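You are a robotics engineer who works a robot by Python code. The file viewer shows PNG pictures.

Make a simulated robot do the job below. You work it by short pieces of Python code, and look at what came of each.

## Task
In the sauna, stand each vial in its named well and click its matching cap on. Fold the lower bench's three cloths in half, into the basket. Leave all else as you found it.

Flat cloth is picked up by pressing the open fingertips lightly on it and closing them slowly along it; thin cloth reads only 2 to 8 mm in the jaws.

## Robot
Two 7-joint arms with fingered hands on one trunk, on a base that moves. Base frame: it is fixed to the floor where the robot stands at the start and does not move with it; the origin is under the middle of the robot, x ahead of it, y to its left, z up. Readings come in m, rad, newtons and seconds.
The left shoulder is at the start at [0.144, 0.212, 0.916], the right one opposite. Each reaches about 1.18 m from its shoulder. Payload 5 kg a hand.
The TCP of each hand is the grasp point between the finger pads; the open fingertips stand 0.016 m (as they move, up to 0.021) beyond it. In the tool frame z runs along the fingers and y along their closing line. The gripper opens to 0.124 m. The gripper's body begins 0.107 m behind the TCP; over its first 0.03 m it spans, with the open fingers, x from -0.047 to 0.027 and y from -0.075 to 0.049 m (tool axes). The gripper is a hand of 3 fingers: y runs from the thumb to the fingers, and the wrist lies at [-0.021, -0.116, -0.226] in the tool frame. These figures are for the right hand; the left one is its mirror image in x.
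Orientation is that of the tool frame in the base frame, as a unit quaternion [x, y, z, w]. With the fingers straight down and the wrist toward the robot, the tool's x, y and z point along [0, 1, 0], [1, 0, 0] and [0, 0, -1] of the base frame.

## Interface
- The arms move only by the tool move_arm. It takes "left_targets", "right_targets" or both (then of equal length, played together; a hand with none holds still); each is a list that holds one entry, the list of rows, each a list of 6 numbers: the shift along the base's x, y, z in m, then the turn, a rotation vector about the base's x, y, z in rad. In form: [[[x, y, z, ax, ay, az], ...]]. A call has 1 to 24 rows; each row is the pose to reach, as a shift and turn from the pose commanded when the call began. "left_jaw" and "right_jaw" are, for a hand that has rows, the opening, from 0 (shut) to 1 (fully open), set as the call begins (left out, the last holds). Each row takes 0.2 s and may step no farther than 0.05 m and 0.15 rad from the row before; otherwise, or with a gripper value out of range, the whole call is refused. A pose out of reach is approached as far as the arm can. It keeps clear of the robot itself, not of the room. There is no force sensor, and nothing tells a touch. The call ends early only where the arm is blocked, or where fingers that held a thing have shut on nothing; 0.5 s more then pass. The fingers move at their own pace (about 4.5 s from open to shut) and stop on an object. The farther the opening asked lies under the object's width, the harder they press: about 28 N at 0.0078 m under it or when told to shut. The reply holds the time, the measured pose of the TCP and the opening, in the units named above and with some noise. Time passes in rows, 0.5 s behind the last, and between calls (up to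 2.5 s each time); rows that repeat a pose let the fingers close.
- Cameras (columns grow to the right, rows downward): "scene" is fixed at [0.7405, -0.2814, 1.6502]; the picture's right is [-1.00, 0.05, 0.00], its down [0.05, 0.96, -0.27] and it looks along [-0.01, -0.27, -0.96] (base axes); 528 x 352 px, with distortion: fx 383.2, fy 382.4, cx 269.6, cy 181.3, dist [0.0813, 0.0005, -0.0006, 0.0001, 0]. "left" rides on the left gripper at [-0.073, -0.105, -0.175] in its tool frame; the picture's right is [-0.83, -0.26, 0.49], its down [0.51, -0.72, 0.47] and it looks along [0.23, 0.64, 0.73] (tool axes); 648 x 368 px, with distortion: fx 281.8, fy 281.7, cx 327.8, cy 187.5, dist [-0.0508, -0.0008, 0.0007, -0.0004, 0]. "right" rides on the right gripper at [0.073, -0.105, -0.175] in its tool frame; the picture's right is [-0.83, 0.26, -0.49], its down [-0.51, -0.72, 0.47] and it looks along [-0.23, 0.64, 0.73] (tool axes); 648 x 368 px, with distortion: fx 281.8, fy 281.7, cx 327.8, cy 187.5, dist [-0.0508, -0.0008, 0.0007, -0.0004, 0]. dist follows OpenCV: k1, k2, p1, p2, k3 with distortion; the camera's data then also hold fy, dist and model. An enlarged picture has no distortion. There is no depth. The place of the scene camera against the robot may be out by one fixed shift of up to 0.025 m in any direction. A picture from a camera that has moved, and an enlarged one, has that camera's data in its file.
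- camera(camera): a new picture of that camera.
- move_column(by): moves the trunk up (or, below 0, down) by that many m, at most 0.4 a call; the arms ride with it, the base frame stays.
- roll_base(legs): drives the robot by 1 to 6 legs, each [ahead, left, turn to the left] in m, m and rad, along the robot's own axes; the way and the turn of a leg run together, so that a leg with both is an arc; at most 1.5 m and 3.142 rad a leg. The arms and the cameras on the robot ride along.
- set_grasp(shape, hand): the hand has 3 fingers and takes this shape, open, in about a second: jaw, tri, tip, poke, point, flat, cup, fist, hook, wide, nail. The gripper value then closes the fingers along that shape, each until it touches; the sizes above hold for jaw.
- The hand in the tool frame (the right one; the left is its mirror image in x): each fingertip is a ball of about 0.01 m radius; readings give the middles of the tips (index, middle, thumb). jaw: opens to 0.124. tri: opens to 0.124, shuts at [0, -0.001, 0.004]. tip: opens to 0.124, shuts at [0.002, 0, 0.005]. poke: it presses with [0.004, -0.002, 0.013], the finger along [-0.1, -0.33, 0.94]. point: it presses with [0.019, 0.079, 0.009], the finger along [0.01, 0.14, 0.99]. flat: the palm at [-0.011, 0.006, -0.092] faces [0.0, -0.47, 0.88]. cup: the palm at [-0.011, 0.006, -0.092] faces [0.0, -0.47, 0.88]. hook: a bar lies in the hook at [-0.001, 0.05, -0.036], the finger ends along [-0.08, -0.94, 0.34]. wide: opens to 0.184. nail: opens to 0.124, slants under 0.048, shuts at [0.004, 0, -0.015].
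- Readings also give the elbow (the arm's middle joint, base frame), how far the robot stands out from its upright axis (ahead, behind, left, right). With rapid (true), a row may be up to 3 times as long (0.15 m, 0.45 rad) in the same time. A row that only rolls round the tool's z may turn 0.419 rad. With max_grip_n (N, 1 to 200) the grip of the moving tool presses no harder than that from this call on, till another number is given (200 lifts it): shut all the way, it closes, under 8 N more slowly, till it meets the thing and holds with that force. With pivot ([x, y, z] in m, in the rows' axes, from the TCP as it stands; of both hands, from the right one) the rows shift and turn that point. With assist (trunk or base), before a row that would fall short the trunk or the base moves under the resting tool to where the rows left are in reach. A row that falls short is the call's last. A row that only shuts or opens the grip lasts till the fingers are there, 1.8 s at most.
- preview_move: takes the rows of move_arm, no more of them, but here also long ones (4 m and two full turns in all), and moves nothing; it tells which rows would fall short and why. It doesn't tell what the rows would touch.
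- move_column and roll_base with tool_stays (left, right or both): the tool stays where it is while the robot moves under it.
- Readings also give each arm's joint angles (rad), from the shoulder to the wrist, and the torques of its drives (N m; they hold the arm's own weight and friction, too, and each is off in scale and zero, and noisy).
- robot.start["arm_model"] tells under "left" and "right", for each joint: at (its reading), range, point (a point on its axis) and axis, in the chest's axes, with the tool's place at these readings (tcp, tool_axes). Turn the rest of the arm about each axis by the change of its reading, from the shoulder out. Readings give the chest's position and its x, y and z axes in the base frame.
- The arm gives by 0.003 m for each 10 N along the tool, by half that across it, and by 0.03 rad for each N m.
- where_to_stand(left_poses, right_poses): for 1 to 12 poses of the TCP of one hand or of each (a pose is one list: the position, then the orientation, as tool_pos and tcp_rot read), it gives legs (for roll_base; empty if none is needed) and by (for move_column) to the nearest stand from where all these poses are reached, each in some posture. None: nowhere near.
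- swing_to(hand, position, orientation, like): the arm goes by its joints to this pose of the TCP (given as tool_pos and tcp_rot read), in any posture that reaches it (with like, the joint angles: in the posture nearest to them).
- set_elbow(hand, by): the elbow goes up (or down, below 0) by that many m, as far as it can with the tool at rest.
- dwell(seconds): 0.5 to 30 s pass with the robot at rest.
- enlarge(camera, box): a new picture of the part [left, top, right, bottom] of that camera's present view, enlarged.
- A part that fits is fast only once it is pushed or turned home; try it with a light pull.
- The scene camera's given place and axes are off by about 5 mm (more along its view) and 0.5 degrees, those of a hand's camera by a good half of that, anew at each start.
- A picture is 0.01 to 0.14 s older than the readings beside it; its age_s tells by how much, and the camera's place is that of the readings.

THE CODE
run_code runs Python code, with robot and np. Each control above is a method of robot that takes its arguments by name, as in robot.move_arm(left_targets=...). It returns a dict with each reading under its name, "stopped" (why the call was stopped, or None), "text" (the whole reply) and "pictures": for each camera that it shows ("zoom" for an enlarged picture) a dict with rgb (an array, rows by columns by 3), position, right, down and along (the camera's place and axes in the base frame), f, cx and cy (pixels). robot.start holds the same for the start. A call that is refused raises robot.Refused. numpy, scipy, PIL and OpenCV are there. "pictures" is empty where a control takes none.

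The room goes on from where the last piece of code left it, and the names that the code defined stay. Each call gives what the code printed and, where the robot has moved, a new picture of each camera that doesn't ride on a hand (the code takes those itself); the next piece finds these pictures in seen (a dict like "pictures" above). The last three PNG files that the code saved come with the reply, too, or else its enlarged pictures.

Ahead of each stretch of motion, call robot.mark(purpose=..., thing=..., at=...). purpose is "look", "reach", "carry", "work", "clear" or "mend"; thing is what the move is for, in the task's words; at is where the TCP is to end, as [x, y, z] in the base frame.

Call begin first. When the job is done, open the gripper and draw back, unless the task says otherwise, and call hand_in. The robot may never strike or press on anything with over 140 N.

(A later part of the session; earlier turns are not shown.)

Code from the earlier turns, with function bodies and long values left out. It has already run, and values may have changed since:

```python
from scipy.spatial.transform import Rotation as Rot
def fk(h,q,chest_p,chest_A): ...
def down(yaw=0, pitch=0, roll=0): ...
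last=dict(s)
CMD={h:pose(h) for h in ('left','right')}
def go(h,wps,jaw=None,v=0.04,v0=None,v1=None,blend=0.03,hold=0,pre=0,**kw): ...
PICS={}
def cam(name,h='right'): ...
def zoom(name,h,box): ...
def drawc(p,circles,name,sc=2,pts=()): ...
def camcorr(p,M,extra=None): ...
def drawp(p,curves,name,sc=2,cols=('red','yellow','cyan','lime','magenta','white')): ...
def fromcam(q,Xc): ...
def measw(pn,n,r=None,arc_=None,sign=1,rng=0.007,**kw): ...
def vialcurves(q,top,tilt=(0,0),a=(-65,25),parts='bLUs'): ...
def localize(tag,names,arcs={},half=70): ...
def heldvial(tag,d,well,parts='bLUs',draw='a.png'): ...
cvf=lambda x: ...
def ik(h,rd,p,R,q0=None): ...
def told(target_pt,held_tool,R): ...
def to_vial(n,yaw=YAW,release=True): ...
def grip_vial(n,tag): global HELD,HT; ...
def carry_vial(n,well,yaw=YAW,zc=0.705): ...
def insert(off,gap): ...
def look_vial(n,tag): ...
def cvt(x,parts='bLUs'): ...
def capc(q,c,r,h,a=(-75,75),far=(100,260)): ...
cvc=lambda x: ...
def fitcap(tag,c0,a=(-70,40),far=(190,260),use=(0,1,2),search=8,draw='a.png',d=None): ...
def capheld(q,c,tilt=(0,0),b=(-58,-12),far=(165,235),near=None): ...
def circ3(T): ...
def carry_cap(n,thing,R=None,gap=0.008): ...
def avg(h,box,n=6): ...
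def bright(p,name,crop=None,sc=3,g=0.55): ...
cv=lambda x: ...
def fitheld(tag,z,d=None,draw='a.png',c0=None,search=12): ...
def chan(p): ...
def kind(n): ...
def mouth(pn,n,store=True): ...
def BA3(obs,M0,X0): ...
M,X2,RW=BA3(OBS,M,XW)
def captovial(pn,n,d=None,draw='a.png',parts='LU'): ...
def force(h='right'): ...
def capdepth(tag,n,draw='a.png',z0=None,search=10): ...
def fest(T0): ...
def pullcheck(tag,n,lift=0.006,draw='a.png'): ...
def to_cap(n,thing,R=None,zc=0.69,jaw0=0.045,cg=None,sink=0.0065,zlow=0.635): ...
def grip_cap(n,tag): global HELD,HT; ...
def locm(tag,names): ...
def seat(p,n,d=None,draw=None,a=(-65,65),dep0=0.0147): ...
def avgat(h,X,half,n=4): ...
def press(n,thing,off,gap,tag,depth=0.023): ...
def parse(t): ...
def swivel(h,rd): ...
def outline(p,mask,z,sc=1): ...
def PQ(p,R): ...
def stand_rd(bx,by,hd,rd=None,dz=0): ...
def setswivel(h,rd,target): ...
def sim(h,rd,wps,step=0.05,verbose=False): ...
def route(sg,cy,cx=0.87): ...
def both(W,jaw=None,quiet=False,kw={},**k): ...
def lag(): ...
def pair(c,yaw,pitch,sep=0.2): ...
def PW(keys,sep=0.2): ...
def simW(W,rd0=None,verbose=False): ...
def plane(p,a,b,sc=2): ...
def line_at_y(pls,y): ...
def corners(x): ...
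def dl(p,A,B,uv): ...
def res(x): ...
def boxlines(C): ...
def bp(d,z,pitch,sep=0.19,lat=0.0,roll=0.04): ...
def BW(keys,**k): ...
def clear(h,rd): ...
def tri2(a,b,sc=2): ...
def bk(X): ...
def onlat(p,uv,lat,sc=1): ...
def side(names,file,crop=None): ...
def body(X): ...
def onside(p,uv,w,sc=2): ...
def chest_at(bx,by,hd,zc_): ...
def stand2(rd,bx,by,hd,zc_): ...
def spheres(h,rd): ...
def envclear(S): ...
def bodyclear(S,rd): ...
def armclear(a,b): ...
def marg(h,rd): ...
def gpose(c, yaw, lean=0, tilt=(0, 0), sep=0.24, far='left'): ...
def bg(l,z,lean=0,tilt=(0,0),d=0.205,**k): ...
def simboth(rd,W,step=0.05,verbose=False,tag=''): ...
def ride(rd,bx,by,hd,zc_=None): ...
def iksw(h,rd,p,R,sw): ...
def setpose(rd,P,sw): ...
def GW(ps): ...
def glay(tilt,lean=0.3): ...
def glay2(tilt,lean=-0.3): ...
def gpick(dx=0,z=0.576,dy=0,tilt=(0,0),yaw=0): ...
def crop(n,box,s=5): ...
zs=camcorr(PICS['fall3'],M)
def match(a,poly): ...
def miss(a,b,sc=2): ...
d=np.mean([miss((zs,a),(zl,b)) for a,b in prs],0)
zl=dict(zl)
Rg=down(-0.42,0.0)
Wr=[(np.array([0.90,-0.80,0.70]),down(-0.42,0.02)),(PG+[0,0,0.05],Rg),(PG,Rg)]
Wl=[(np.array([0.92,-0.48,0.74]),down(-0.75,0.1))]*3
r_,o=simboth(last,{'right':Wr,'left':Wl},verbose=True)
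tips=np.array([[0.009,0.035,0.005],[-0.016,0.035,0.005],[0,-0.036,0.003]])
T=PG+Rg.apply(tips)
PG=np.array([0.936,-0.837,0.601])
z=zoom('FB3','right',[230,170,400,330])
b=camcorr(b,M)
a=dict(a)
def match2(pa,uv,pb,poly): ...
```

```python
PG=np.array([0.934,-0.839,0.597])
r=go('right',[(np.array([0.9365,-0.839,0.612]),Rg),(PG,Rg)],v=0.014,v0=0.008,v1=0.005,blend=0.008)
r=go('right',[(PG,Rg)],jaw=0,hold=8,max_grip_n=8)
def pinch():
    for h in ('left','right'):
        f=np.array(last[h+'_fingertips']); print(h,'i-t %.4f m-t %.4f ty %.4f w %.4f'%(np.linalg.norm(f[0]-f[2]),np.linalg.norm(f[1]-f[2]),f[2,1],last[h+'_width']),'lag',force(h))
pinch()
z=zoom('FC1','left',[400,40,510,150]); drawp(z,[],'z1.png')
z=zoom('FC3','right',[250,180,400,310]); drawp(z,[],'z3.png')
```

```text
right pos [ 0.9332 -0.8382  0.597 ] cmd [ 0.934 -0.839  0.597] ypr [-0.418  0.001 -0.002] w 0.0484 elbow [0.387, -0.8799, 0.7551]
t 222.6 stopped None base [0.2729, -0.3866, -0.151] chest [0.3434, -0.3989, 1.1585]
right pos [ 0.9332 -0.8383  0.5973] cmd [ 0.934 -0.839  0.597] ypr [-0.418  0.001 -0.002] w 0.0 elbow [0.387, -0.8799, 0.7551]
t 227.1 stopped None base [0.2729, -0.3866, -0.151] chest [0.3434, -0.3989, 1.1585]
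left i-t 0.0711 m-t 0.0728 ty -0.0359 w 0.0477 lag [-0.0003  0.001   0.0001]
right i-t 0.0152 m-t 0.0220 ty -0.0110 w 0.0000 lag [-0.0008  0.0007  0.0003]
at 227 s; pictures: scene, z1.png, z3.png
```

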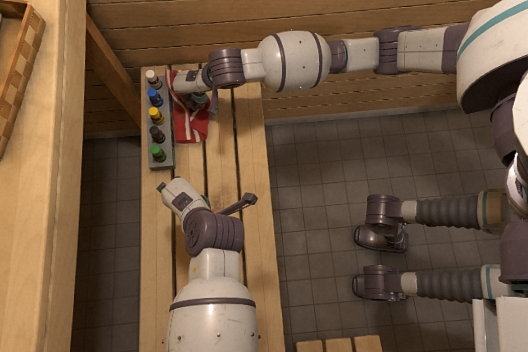

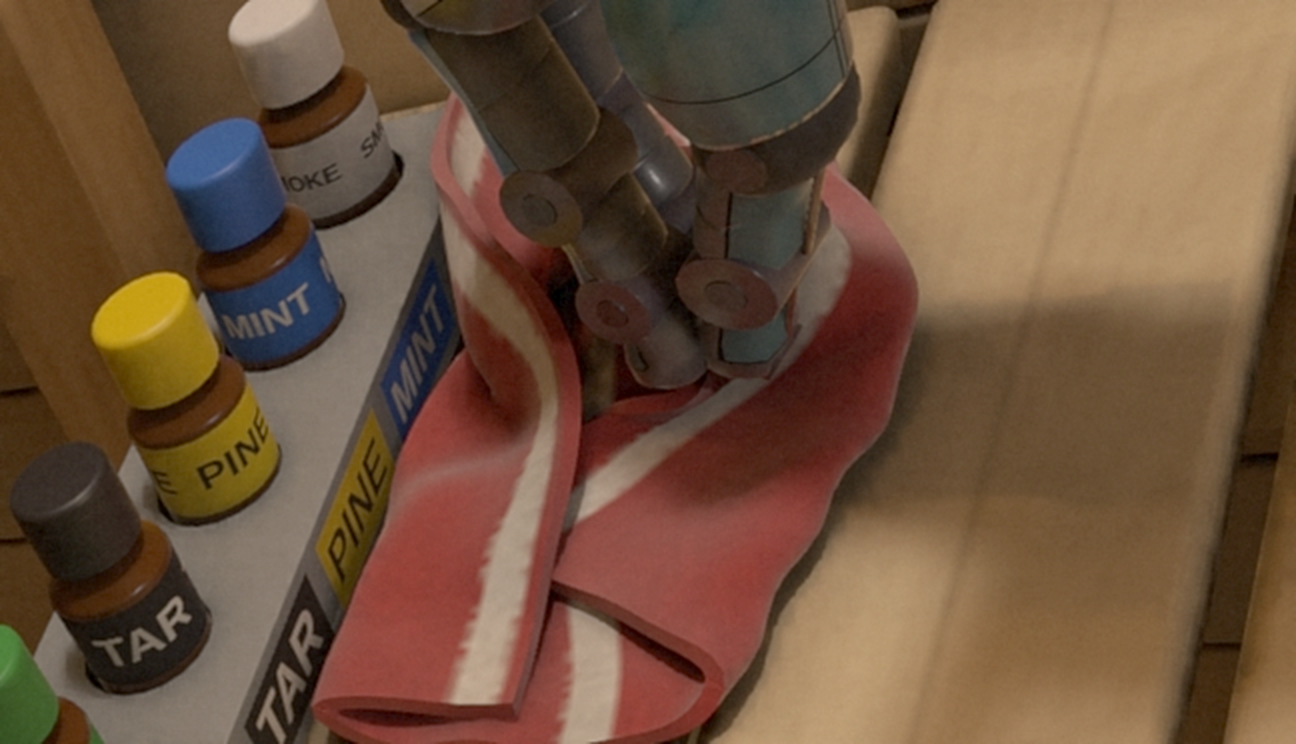

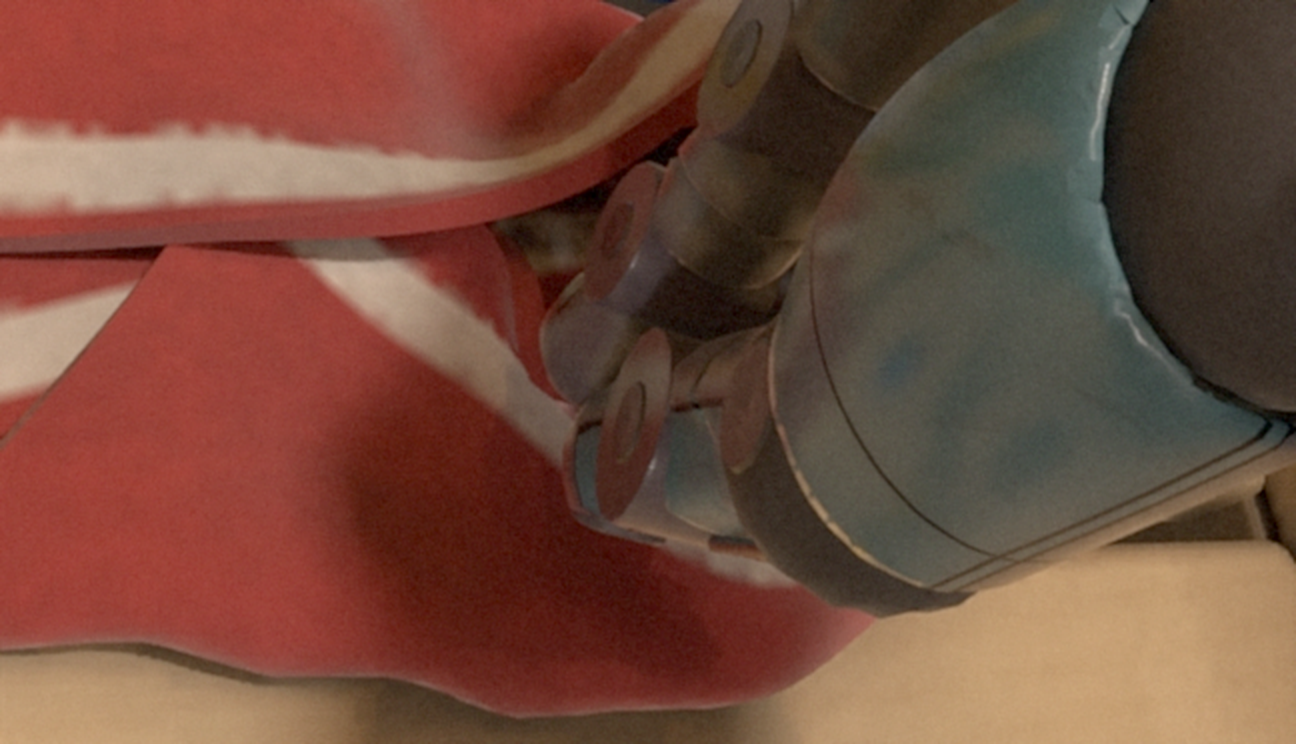

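```python
robot.mark(purpose='mend',thing='red cloth',at=[0.885,-0.80,0.64])
r=go('right',[(PG+[-0.012,0.008,0.022],Rg),(np.array([0.885,-0.80,0.64]),down(-0.36,0))],v=0.014,v0=0.005,v1=0.008,blend=0.02)
pinch()
z=zoom('FD1','left',[400,20,560,170]); drawp(z,[],'z1.png')
z=zoom('FD2','scene',[145,62,255,160]); drawp(z,[],'z2.png')
```

```text
right pos [ 0.8852 -0.7998  0.6406] cmd [ 0.885 -0.8    0.64 ] ypr [-0.363 -0.003  0.001] w 0.0 elbow [0.3531, -0.889, 0.7579]
t 229.0 stopped None base [0.2729, -0.3866, -0.151] chest [0.3433, -0.3988, 1.1585]
left i-t 0.0711 m-t 0.0728 ty -0.0359 w 0.0477 lag [-0.0004  0.0011  0.0001]
right i-t 0.0152 m-t 0.0220 ty -0.0110 w 0.0000 lag [0.0002 0.0002 0.0006]
at 229 s; pictures: scene, z1.png, z2.png
```

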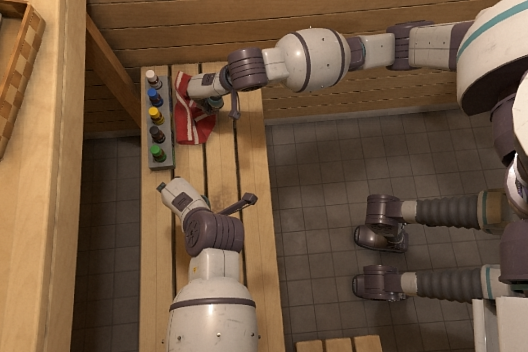

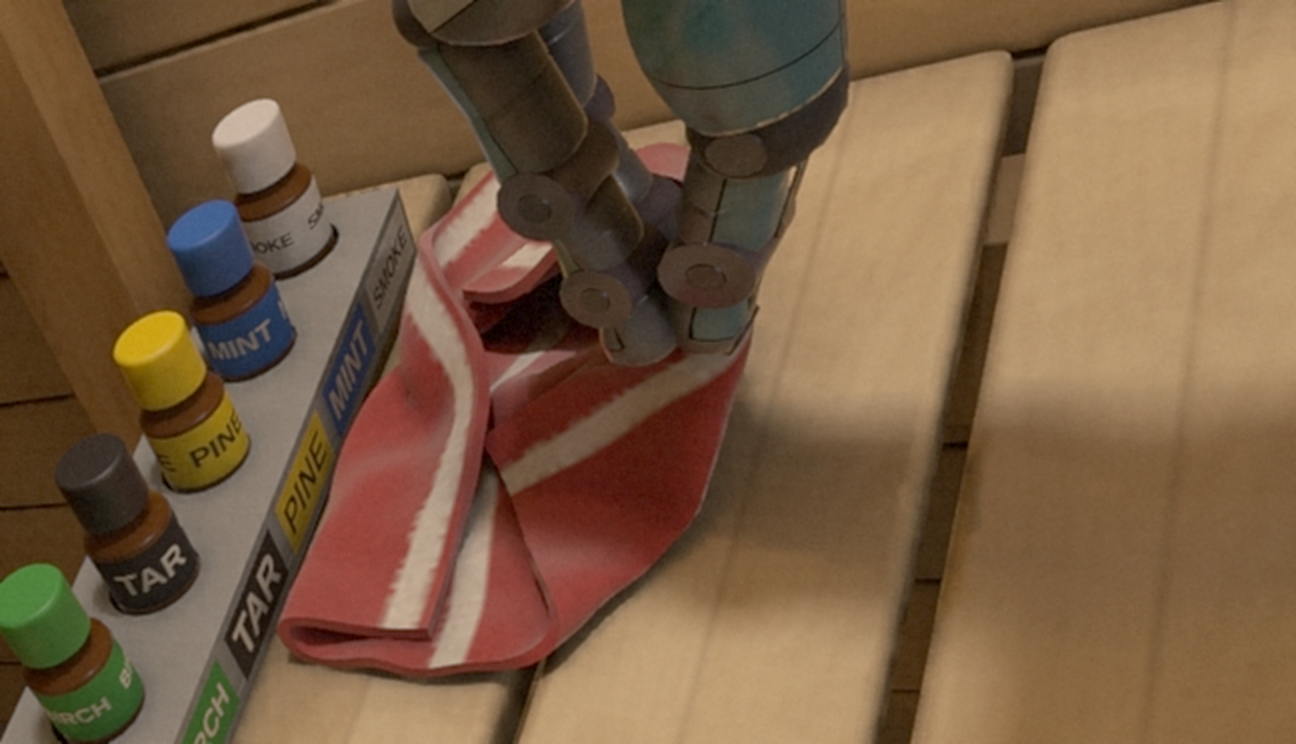

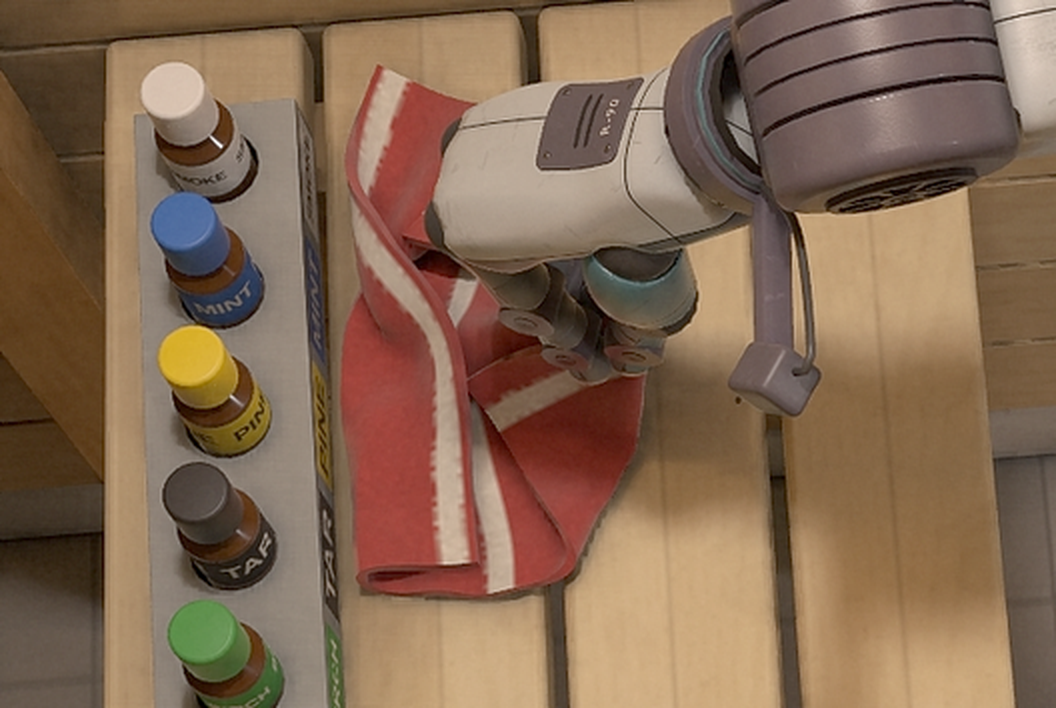

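```python
W={'right':[(np.array([0.885,-0.74,0.72]),down(-0.3,0)),(np.array([0.91,-0.62,0.80]),down(-0.2,0.03)),(np.array([0.97,-0.53,0.835]),down(-0.1,0.06))],
   'left':[(np.array([0.91,-0.42,0.74]),down(-0.72,0.1)),(np.array([0.89,-0.30,0.74]),down(-0.7,0.15)),(np.array([0.88,-0.20,0.74]),down(-0.65,0.2))]}
r_,o=simboth(last,W)
robot.mark(purpose='mend',thing='red cloth',at=[0.97,-0.53,0.835])
r=both(W,v=0.02,v0=0.008,v1=0.008,blend=0.04)
pinch()
for h in ('right','left'):
    p=cam('FE'+h[0],h); drawp(p,[],'FE_%s.png'%h)
```

```text
| R sw 30 d 0.48-0.53 mg 0.21(j6) wall 0.08 ub 0.08 lb 0.14 body 0.19 err 0.000 | L sw 104 d 0.44-0.50 mg 0.21(j4) wall 0.50 ub 0.15 lb 0.20 body 0.27 err 0.000 | arms 0.17
right pos [ 0.9703 -0.53    0.8348] cmd [ 0.97  -0.53   0.835] ypr [-0.105 -0.058 -0.004] w 0.0 elbow [0.584, -0.769, 0.7759]
left pos [ 0.8796 -0.2     0.74  ] cmd [ 0.88 -0.2   0.74] ypr [-0.65  -0.196 -0.001] w 0.0477 elbow [0.5499, 0.259, 1.109]
t 233.5 stopped None base [0.2729, -0.3866, -0.151] chest [0.3434, -0.3988, 1.159]
left i-t 0.0711 m-t 0.0728 ty -0.0359 w 0.0477 lag [-0.0004  0.      0.    ]
right i-t 0.0165 m-t 0.0216 ty -0.0110 w 0.0000 lag [ 0.0003  0.     -0.0002]
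at 234 s; pictures: scene, FE_right.png, FE_left.png
```

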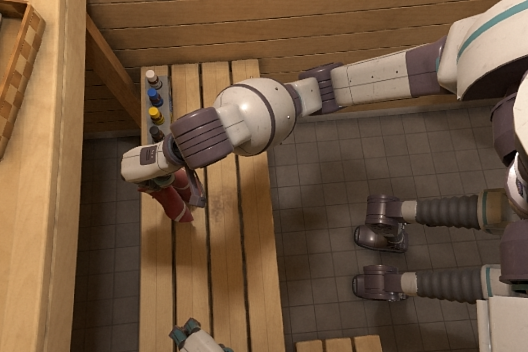

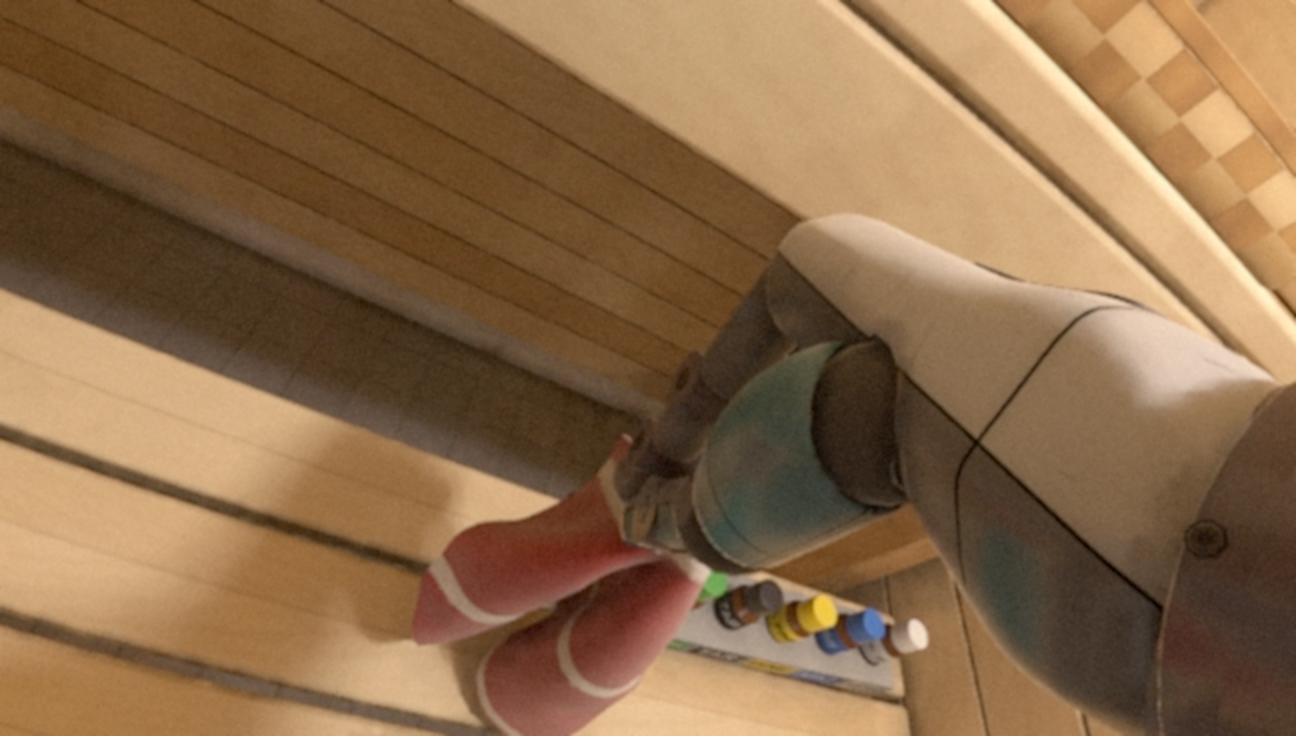

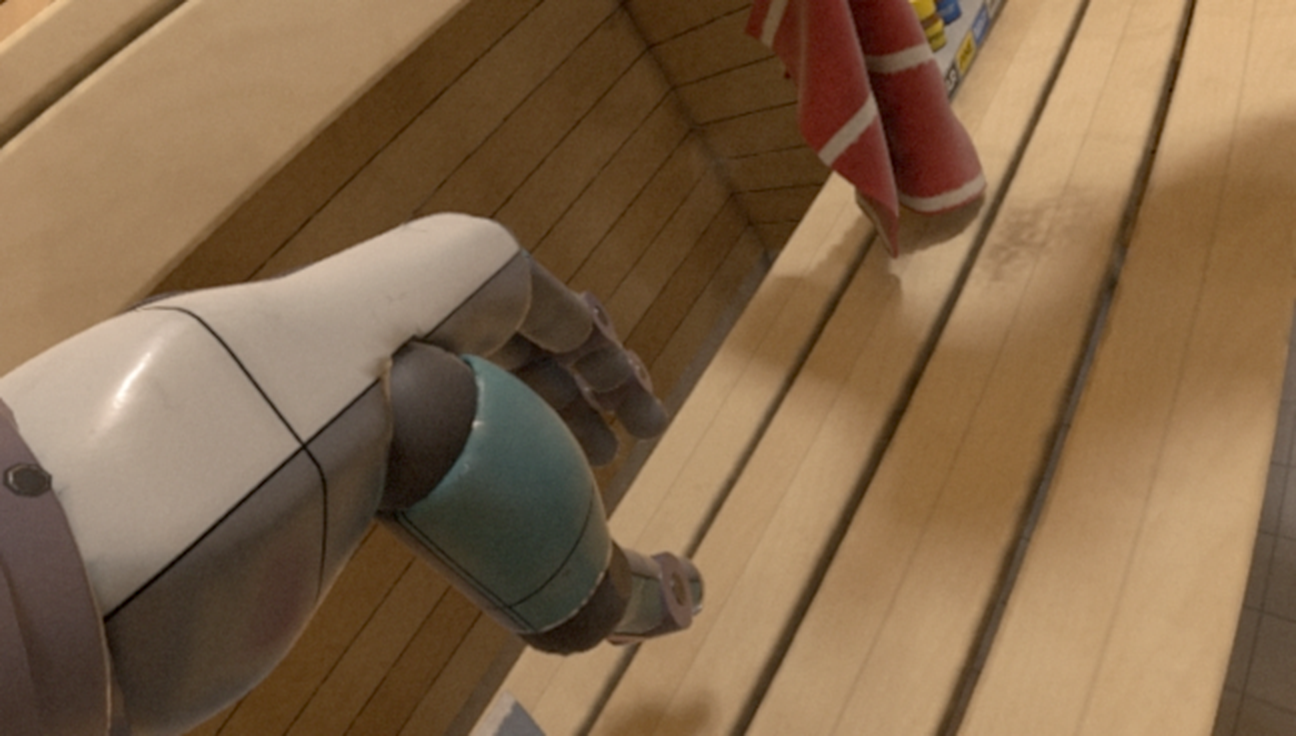

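```python
z1=zoom('FE1','left',[340,0,520,140]); drawp(z1,[],'z1.png')
z2=zoom('FE2','scene',[130,160,220,230]); drawp(z2,[],'z2.png')
z3=zoom('FE3','right',[190,200,380,368]); drawp(z3,[],'z3.png')
pr,pl=camcorr(PICS['FEr'],M),PICS['FEl']
for n,a,b in [('C3',(627,435),(747,31)),('stripe end',(434,566),(822,157)),('C2',(414,642),(895,257))]: print(n,tri2((pr,a),(pl,b)))
```

```text
C3 (array([ 1.0474, -0.542 ,  0.7623]), np.float64(0.0076500299083416155))
stripe end (array([ 0.9731, -0.4774,  0.6875]), np.float64(0.01345466770479619))
C2 (array([ 0.96  , -0.4959,  0.5731]), np.float64(0.01524769554475262))
at 238 s; pictures: z1.png, z2.png, z3.png
```

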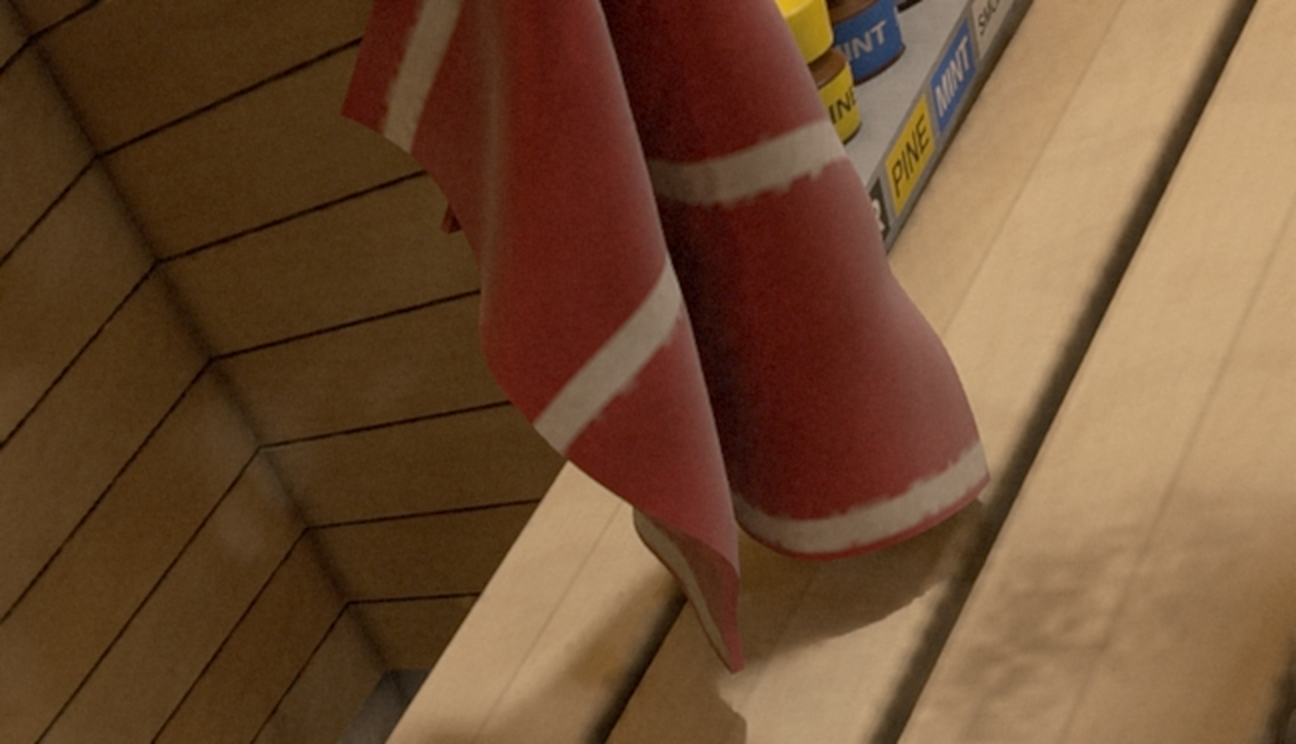

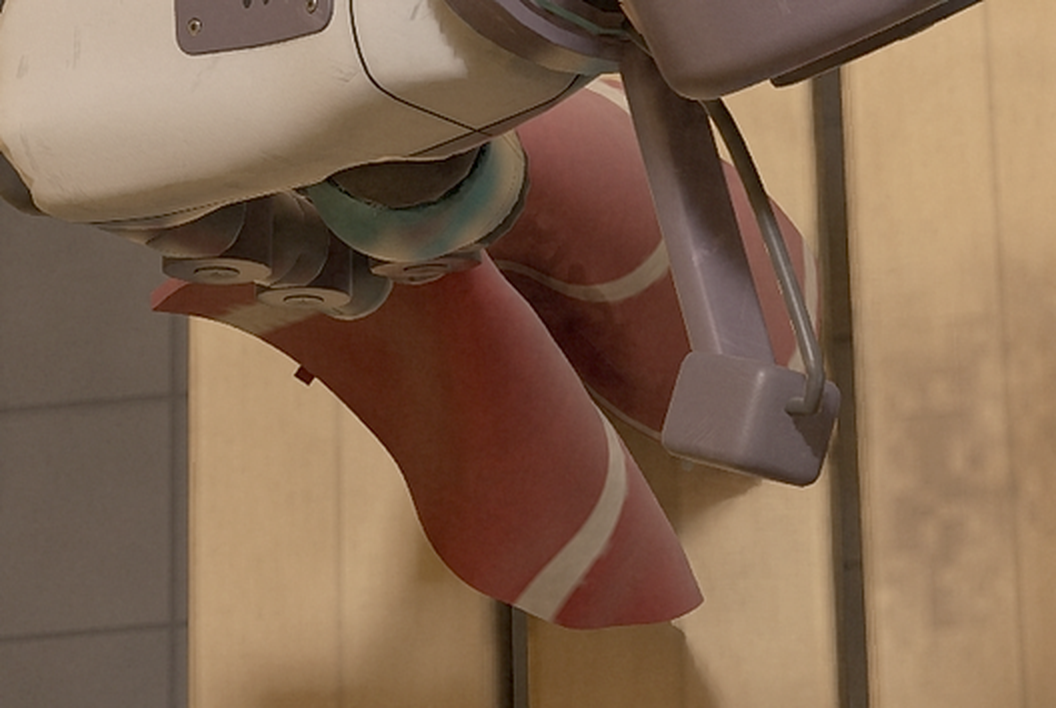

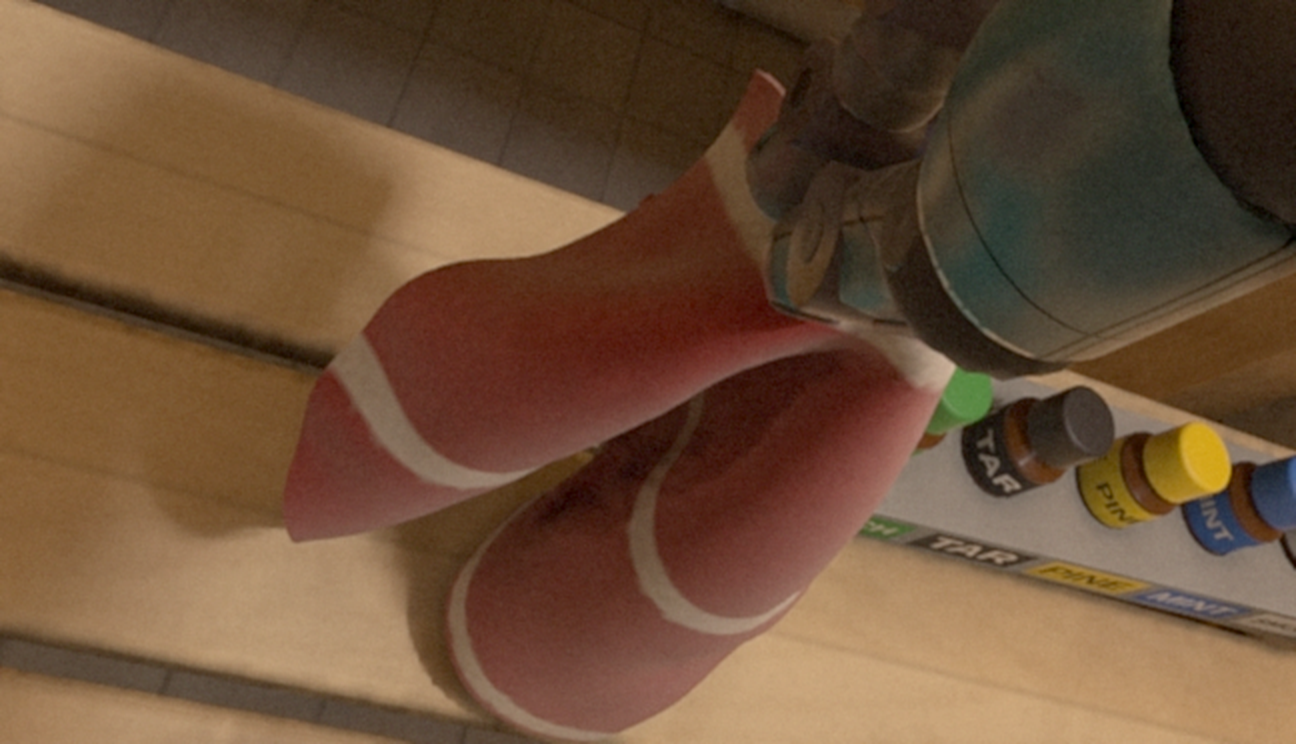

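```python
PR=np.array([0.90,-0.56,0.855]); dyaw=1.25
C3rel=np.array([1.047,-0.537,0.762])-CMD['right'][0]
C3p=PR+Rot.from_euler('z',dyaw).apply(C3rel); print('C3 expected',C3p)
RL_=down(-0.45,0.0,-0.6); ax=RL_.apply([0,0,1]); hemdir=-RL_.apply([1,0,0])
GP=C3p+0.028*hemdir+0.022*ax; print(GP)
W={'right':[(PR,down(-0.1+dyaw,0.03))]*3,'left':[(GP-0.10*ax,RL_),(GP-0.05*ax,RL_),(GP,RL_)]}
r_,o=simboth(last,{h:W[h][:1] for h in W},verbose=True)
r_,o=simboth(r_,{h:W[h][1:] for h in W},verbose=True)
```

```text
C3 expected [ 0.9309 -0.4891  0.782 ]
[ 0.9155 -0.5211  0.7797]
[ 0.92 -0.38  0.8 ] R [32.    0.52  0.27  6.    0.17  0.09  0.18  0.2   0.  ] L [101.2    0.44   0.22   4.     0.75   0.17   0.22   0.28   0.  ] 0.23
[ 0.92 -0.4   0.8 ] R [33.1   0.51  0.31  6.    0.15  0.09  0.19  0.2   0.  ] L [99.2   0.45  0.23  4.    0.72  0.16  0.23  0.28  0.  ] 0.22
[ 0.92 -0.42  0.81] R [34.2   0.51  0.36  6.    0.14  0.1   0.2   0.2   0.  ] L [97.5   0.46  0.24  4.    0.69  0.15  0.24  0.28  0.  ] 0.2
[ 0.92 -0.43  0.82] R [35.4   0.51  0.39  6.    0.12  0.11  0.2   0.21  0.  ] L [96.    0.46  0.27  4.    0.66  0.13  0.26  0.28  0.  ] 0.17
[ 0.92 -0.45  0.83] R [36.5   0.52  0.41  4.    0.11  0.12  0.21  0.21  0.  ] L [94.6   0.47  0.29  4.    0.64  0.12  0.27  0.28  0.  ] 0.14
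[ 0.92 -0.47  0.83] R [37.5   0.52  0.42  4.    0.1   0.13  0.22  0.22  0.  ] L [93.5   0.49  0.32  4.    0.61  0.11  0.28  0.28  0.  ] 0.11
[ 0.92 -0.48  0.84] R [38.4   0.53  0.44  6.    0.09  0.14  0.22  0.22  0.  ] L [92.4   0.5   0.35  4.    0.58  0.1   0.3   0.28  0.  ] 0.08
[ 0.92 -0.5   0.85] R [39.1   0.54  0.43  6.    0.08  0.15  0.23  0.22  0.  ] L [91.4   0.51  0.39  4.    0.55  0.09  0.31  0.28  0.  ] 0.06
[ 0.92 -0.52  0.86] R [39.8   0.55  0.4   6.    0.08  0.15  0.23  0.22  0.  ] L [90.4   0.53  0.43  4.    0.53  0.09  0.32  0.28  0.  ] 0.04
 | R sw 40 d 0.51-0.55 mg 0.27(j6) wall 0.08 ub 0.09 lb 0.18 body 0.20 err 0.000 | L sw 90 d 0.44-0.53 mg 0.22(j4) wall 0.53 ub 0.09 lb 0.22 body 0.28 err 0.000 | arms 0.04
[ 0.92 -0.52  0.84] R [39.8   0.55  0.4   6.    0.08  0.15  0.23  0.22  0.  ] L [90.    0.53  0.44  4.    0.51  0.09  0.29  0.27  0.  ] 0.04
[ 0.91 -0.53  0.83] R [39.8   0.55  0.4   6.    0.08  0.15  0.23  0.22  0.  ] L [89.3   0.53  0.45  4.    0.49  0.1   0.26  0.27  0.  ] 0.03
[ 0.91 -0.54  0.82] R [39.8   0.55  0.4   6.    0.08  0.15  0.23  0.22  0.  ] L [88.3   0.54  0.46  4.    0.48  0.11  0.24  0.27  0.  ] 0.02
 | R sw 40 d 0.55-0.55 mg 0.40(j6) wall 0.08 ub 0.15 lb 0.23 body 0.22 err 0.000 | L sw 88 d 0.53-0.54 mg 0.44(j4) wall 0.48 ub 0.09 lb 0.24 body 0.27 err 0.000 | arms 0.02
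at 238 s; pictures: none, as the robot has not moved
```

```python
RL_=down(-0.45,0.0,-0.75); ax=RL_.apply([0,0,1]); hemdir=-RL_.apply([1,0,0]); GP=C3p+0.028*hemdir+0.022*ax
W={'right':[(np.array([0.95,-0.54,0.855]),down(0.15,0.05)),(PR,down(-0.1+dyaw,0.03))],'left':[(GP-0.105*ax,RL_)]}
r_,o=simboth(last,W)
robot.mark(purpose='mend',thing='red cloth',at=list(map(float,GP)))
r=both(W,v=0.03,v0=0.008,v1=0.006,blend=0.04)
pinch()
for h in ('right','left'):
    p=cam('FF'+h[0],h); drawc(p,[],'FF_%s.png'%h,pts=[GP,C3p])
z2=zoom('FF2','scene',[150,160,240,230]); drawp(z2,[],'z2.png')
```

```text
| R sw 39 d 0.51-0.55 mg 0.25(j6) wall 0.08 ub 0.09 lb 0.18 body 0.20 err 0.000 | L sw 93 d 0.45-0.54 mg 0.23(j4) wall 0.54 ub 0.07 lb 0.22 body 0.28 err 0.000 | arms 0.06
right pos [ 0.8995 -0.5593  0.8554] cmd [ 0.9   -0.56   0.855] ypr [ 1.156 -0.029 -0.004] w 0.0 elbow [0.562, -0.8741, 0.8231]
left pos [ 0.9459 -0.4566  0.8614] cmd [ 0.9466 -0.4566  0.8618] ypr [-0.448  0.002 -0.746] w 0.0477 elbow [0.7319, 0.142, 1.0901]
t 241.7 stopped None base [0.2729, -0.3866, -0.151] chest [0.3433, -0.3988, 1.1589]
left i-t 0.0711 m-t 0.0728 ty -0.0359 w 0.0477 lag [-0.0007  0.     -0.0004]
right i-t 0.0165 m-t 0.0216 ty -0.0110 w 0.0000 lag [-0.0005  0.0007  0.0004]
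at 243 s; pictures: scene, FF_right.png, FF_left.png, z2.png
```

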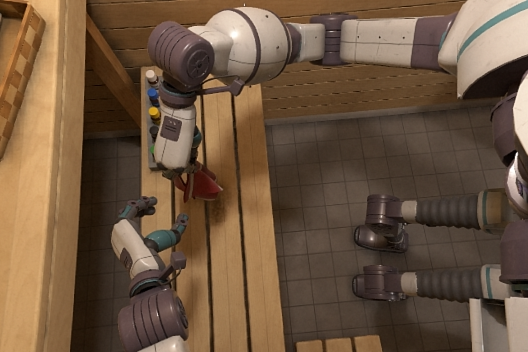

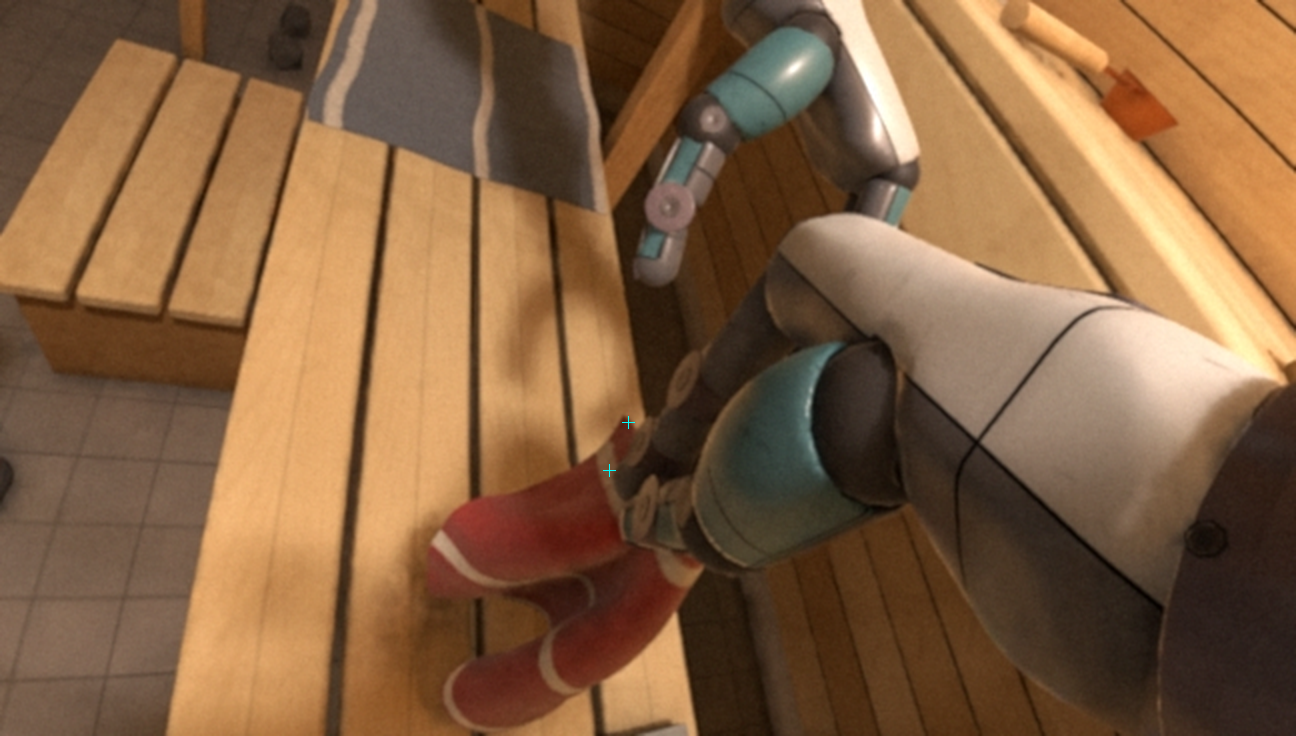

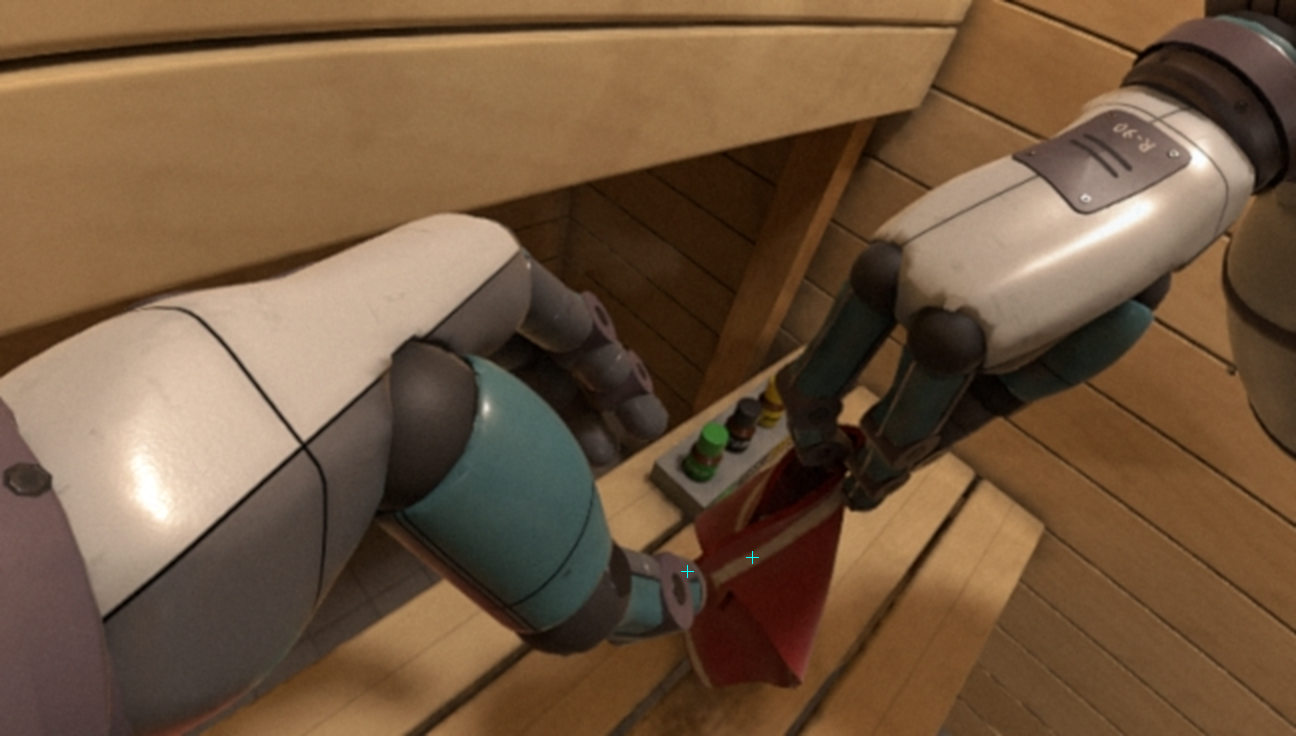

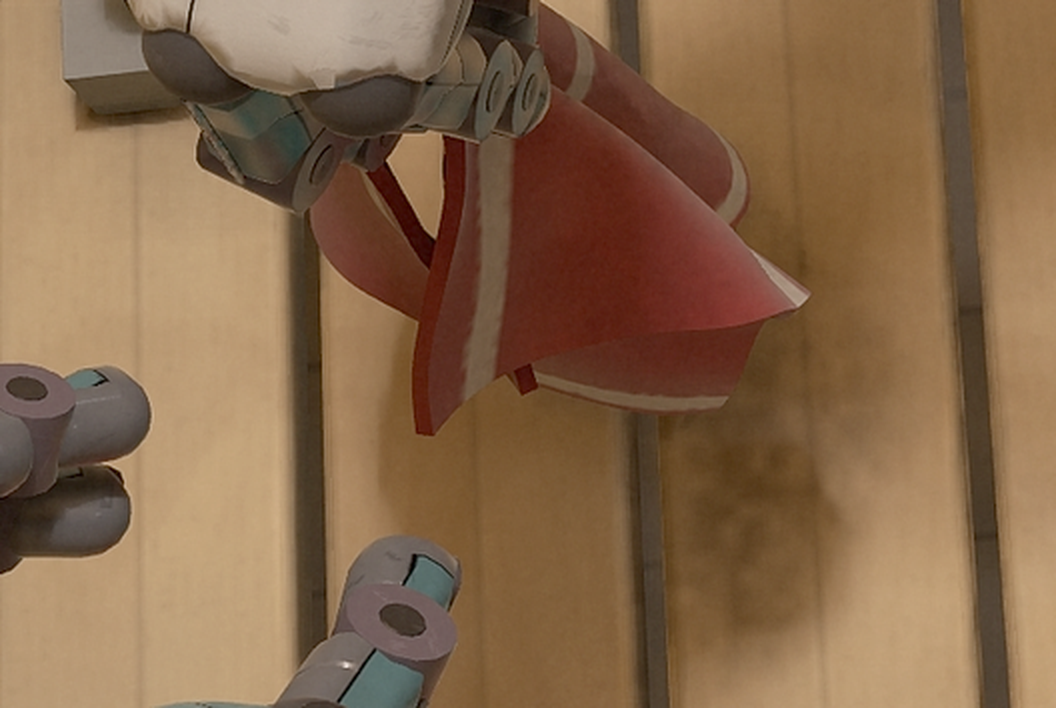

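```python
zs=camcorr(PICS['FF2'],M); zr=camcorr(zoom('FF3','right',[270,180,370,290]),M); zl=zoom('FF1','left',[325,200,455,350]); drawp(zr,[],'z3.png'); drawp(zl,[],'z1.png')
pr=camcorr(PICS['FFr'],M); pl=PICS['FFl']
print('C3',tri2((zs,(425,435)),(pr,(624,418))))
print('stripe end',tri2((zs,(481,386)),(pr,(602,455))),tri2((zs,(481,386)),(pl,(712,583))))
print('C4',tri2((zs,(530,393)),(pl,(722,602))))
# where the left fingertips are seen, against where they are told
Rl=Rot.from_quat(last['left_tcp_rot']); T=np.array(last['left_tool_pos'])+Rl.apply(last['left_fingertips']); print(T.round(4))
drawc(zs,[(t,0.01,'cyan') for t in T],'z2.png')
```

```text
C3 (array([ 0.9227, -0.4939,  0.7919]), np.float64(0.005245617624168728))
stripe end (array([ 0.9148, -0.5091,  0.776 ]), np.float64(0.00786942045409115)) (array([ 0.922 , -0.517 ,  0.7403]), np.float64(0.007057753127692287))
C4 (array([ 0.9113, -0.5163,  0.735 ]), np.float64(0.0069701420982357515))
[[ 0.9729 -0.4802  0.8641]
 [ 0.981  -0.4642  0.8461]
 [ 0.9126 -0.443   0.8589]]
at 244 s; pictures: z3.png, z1.png, z2.png
```

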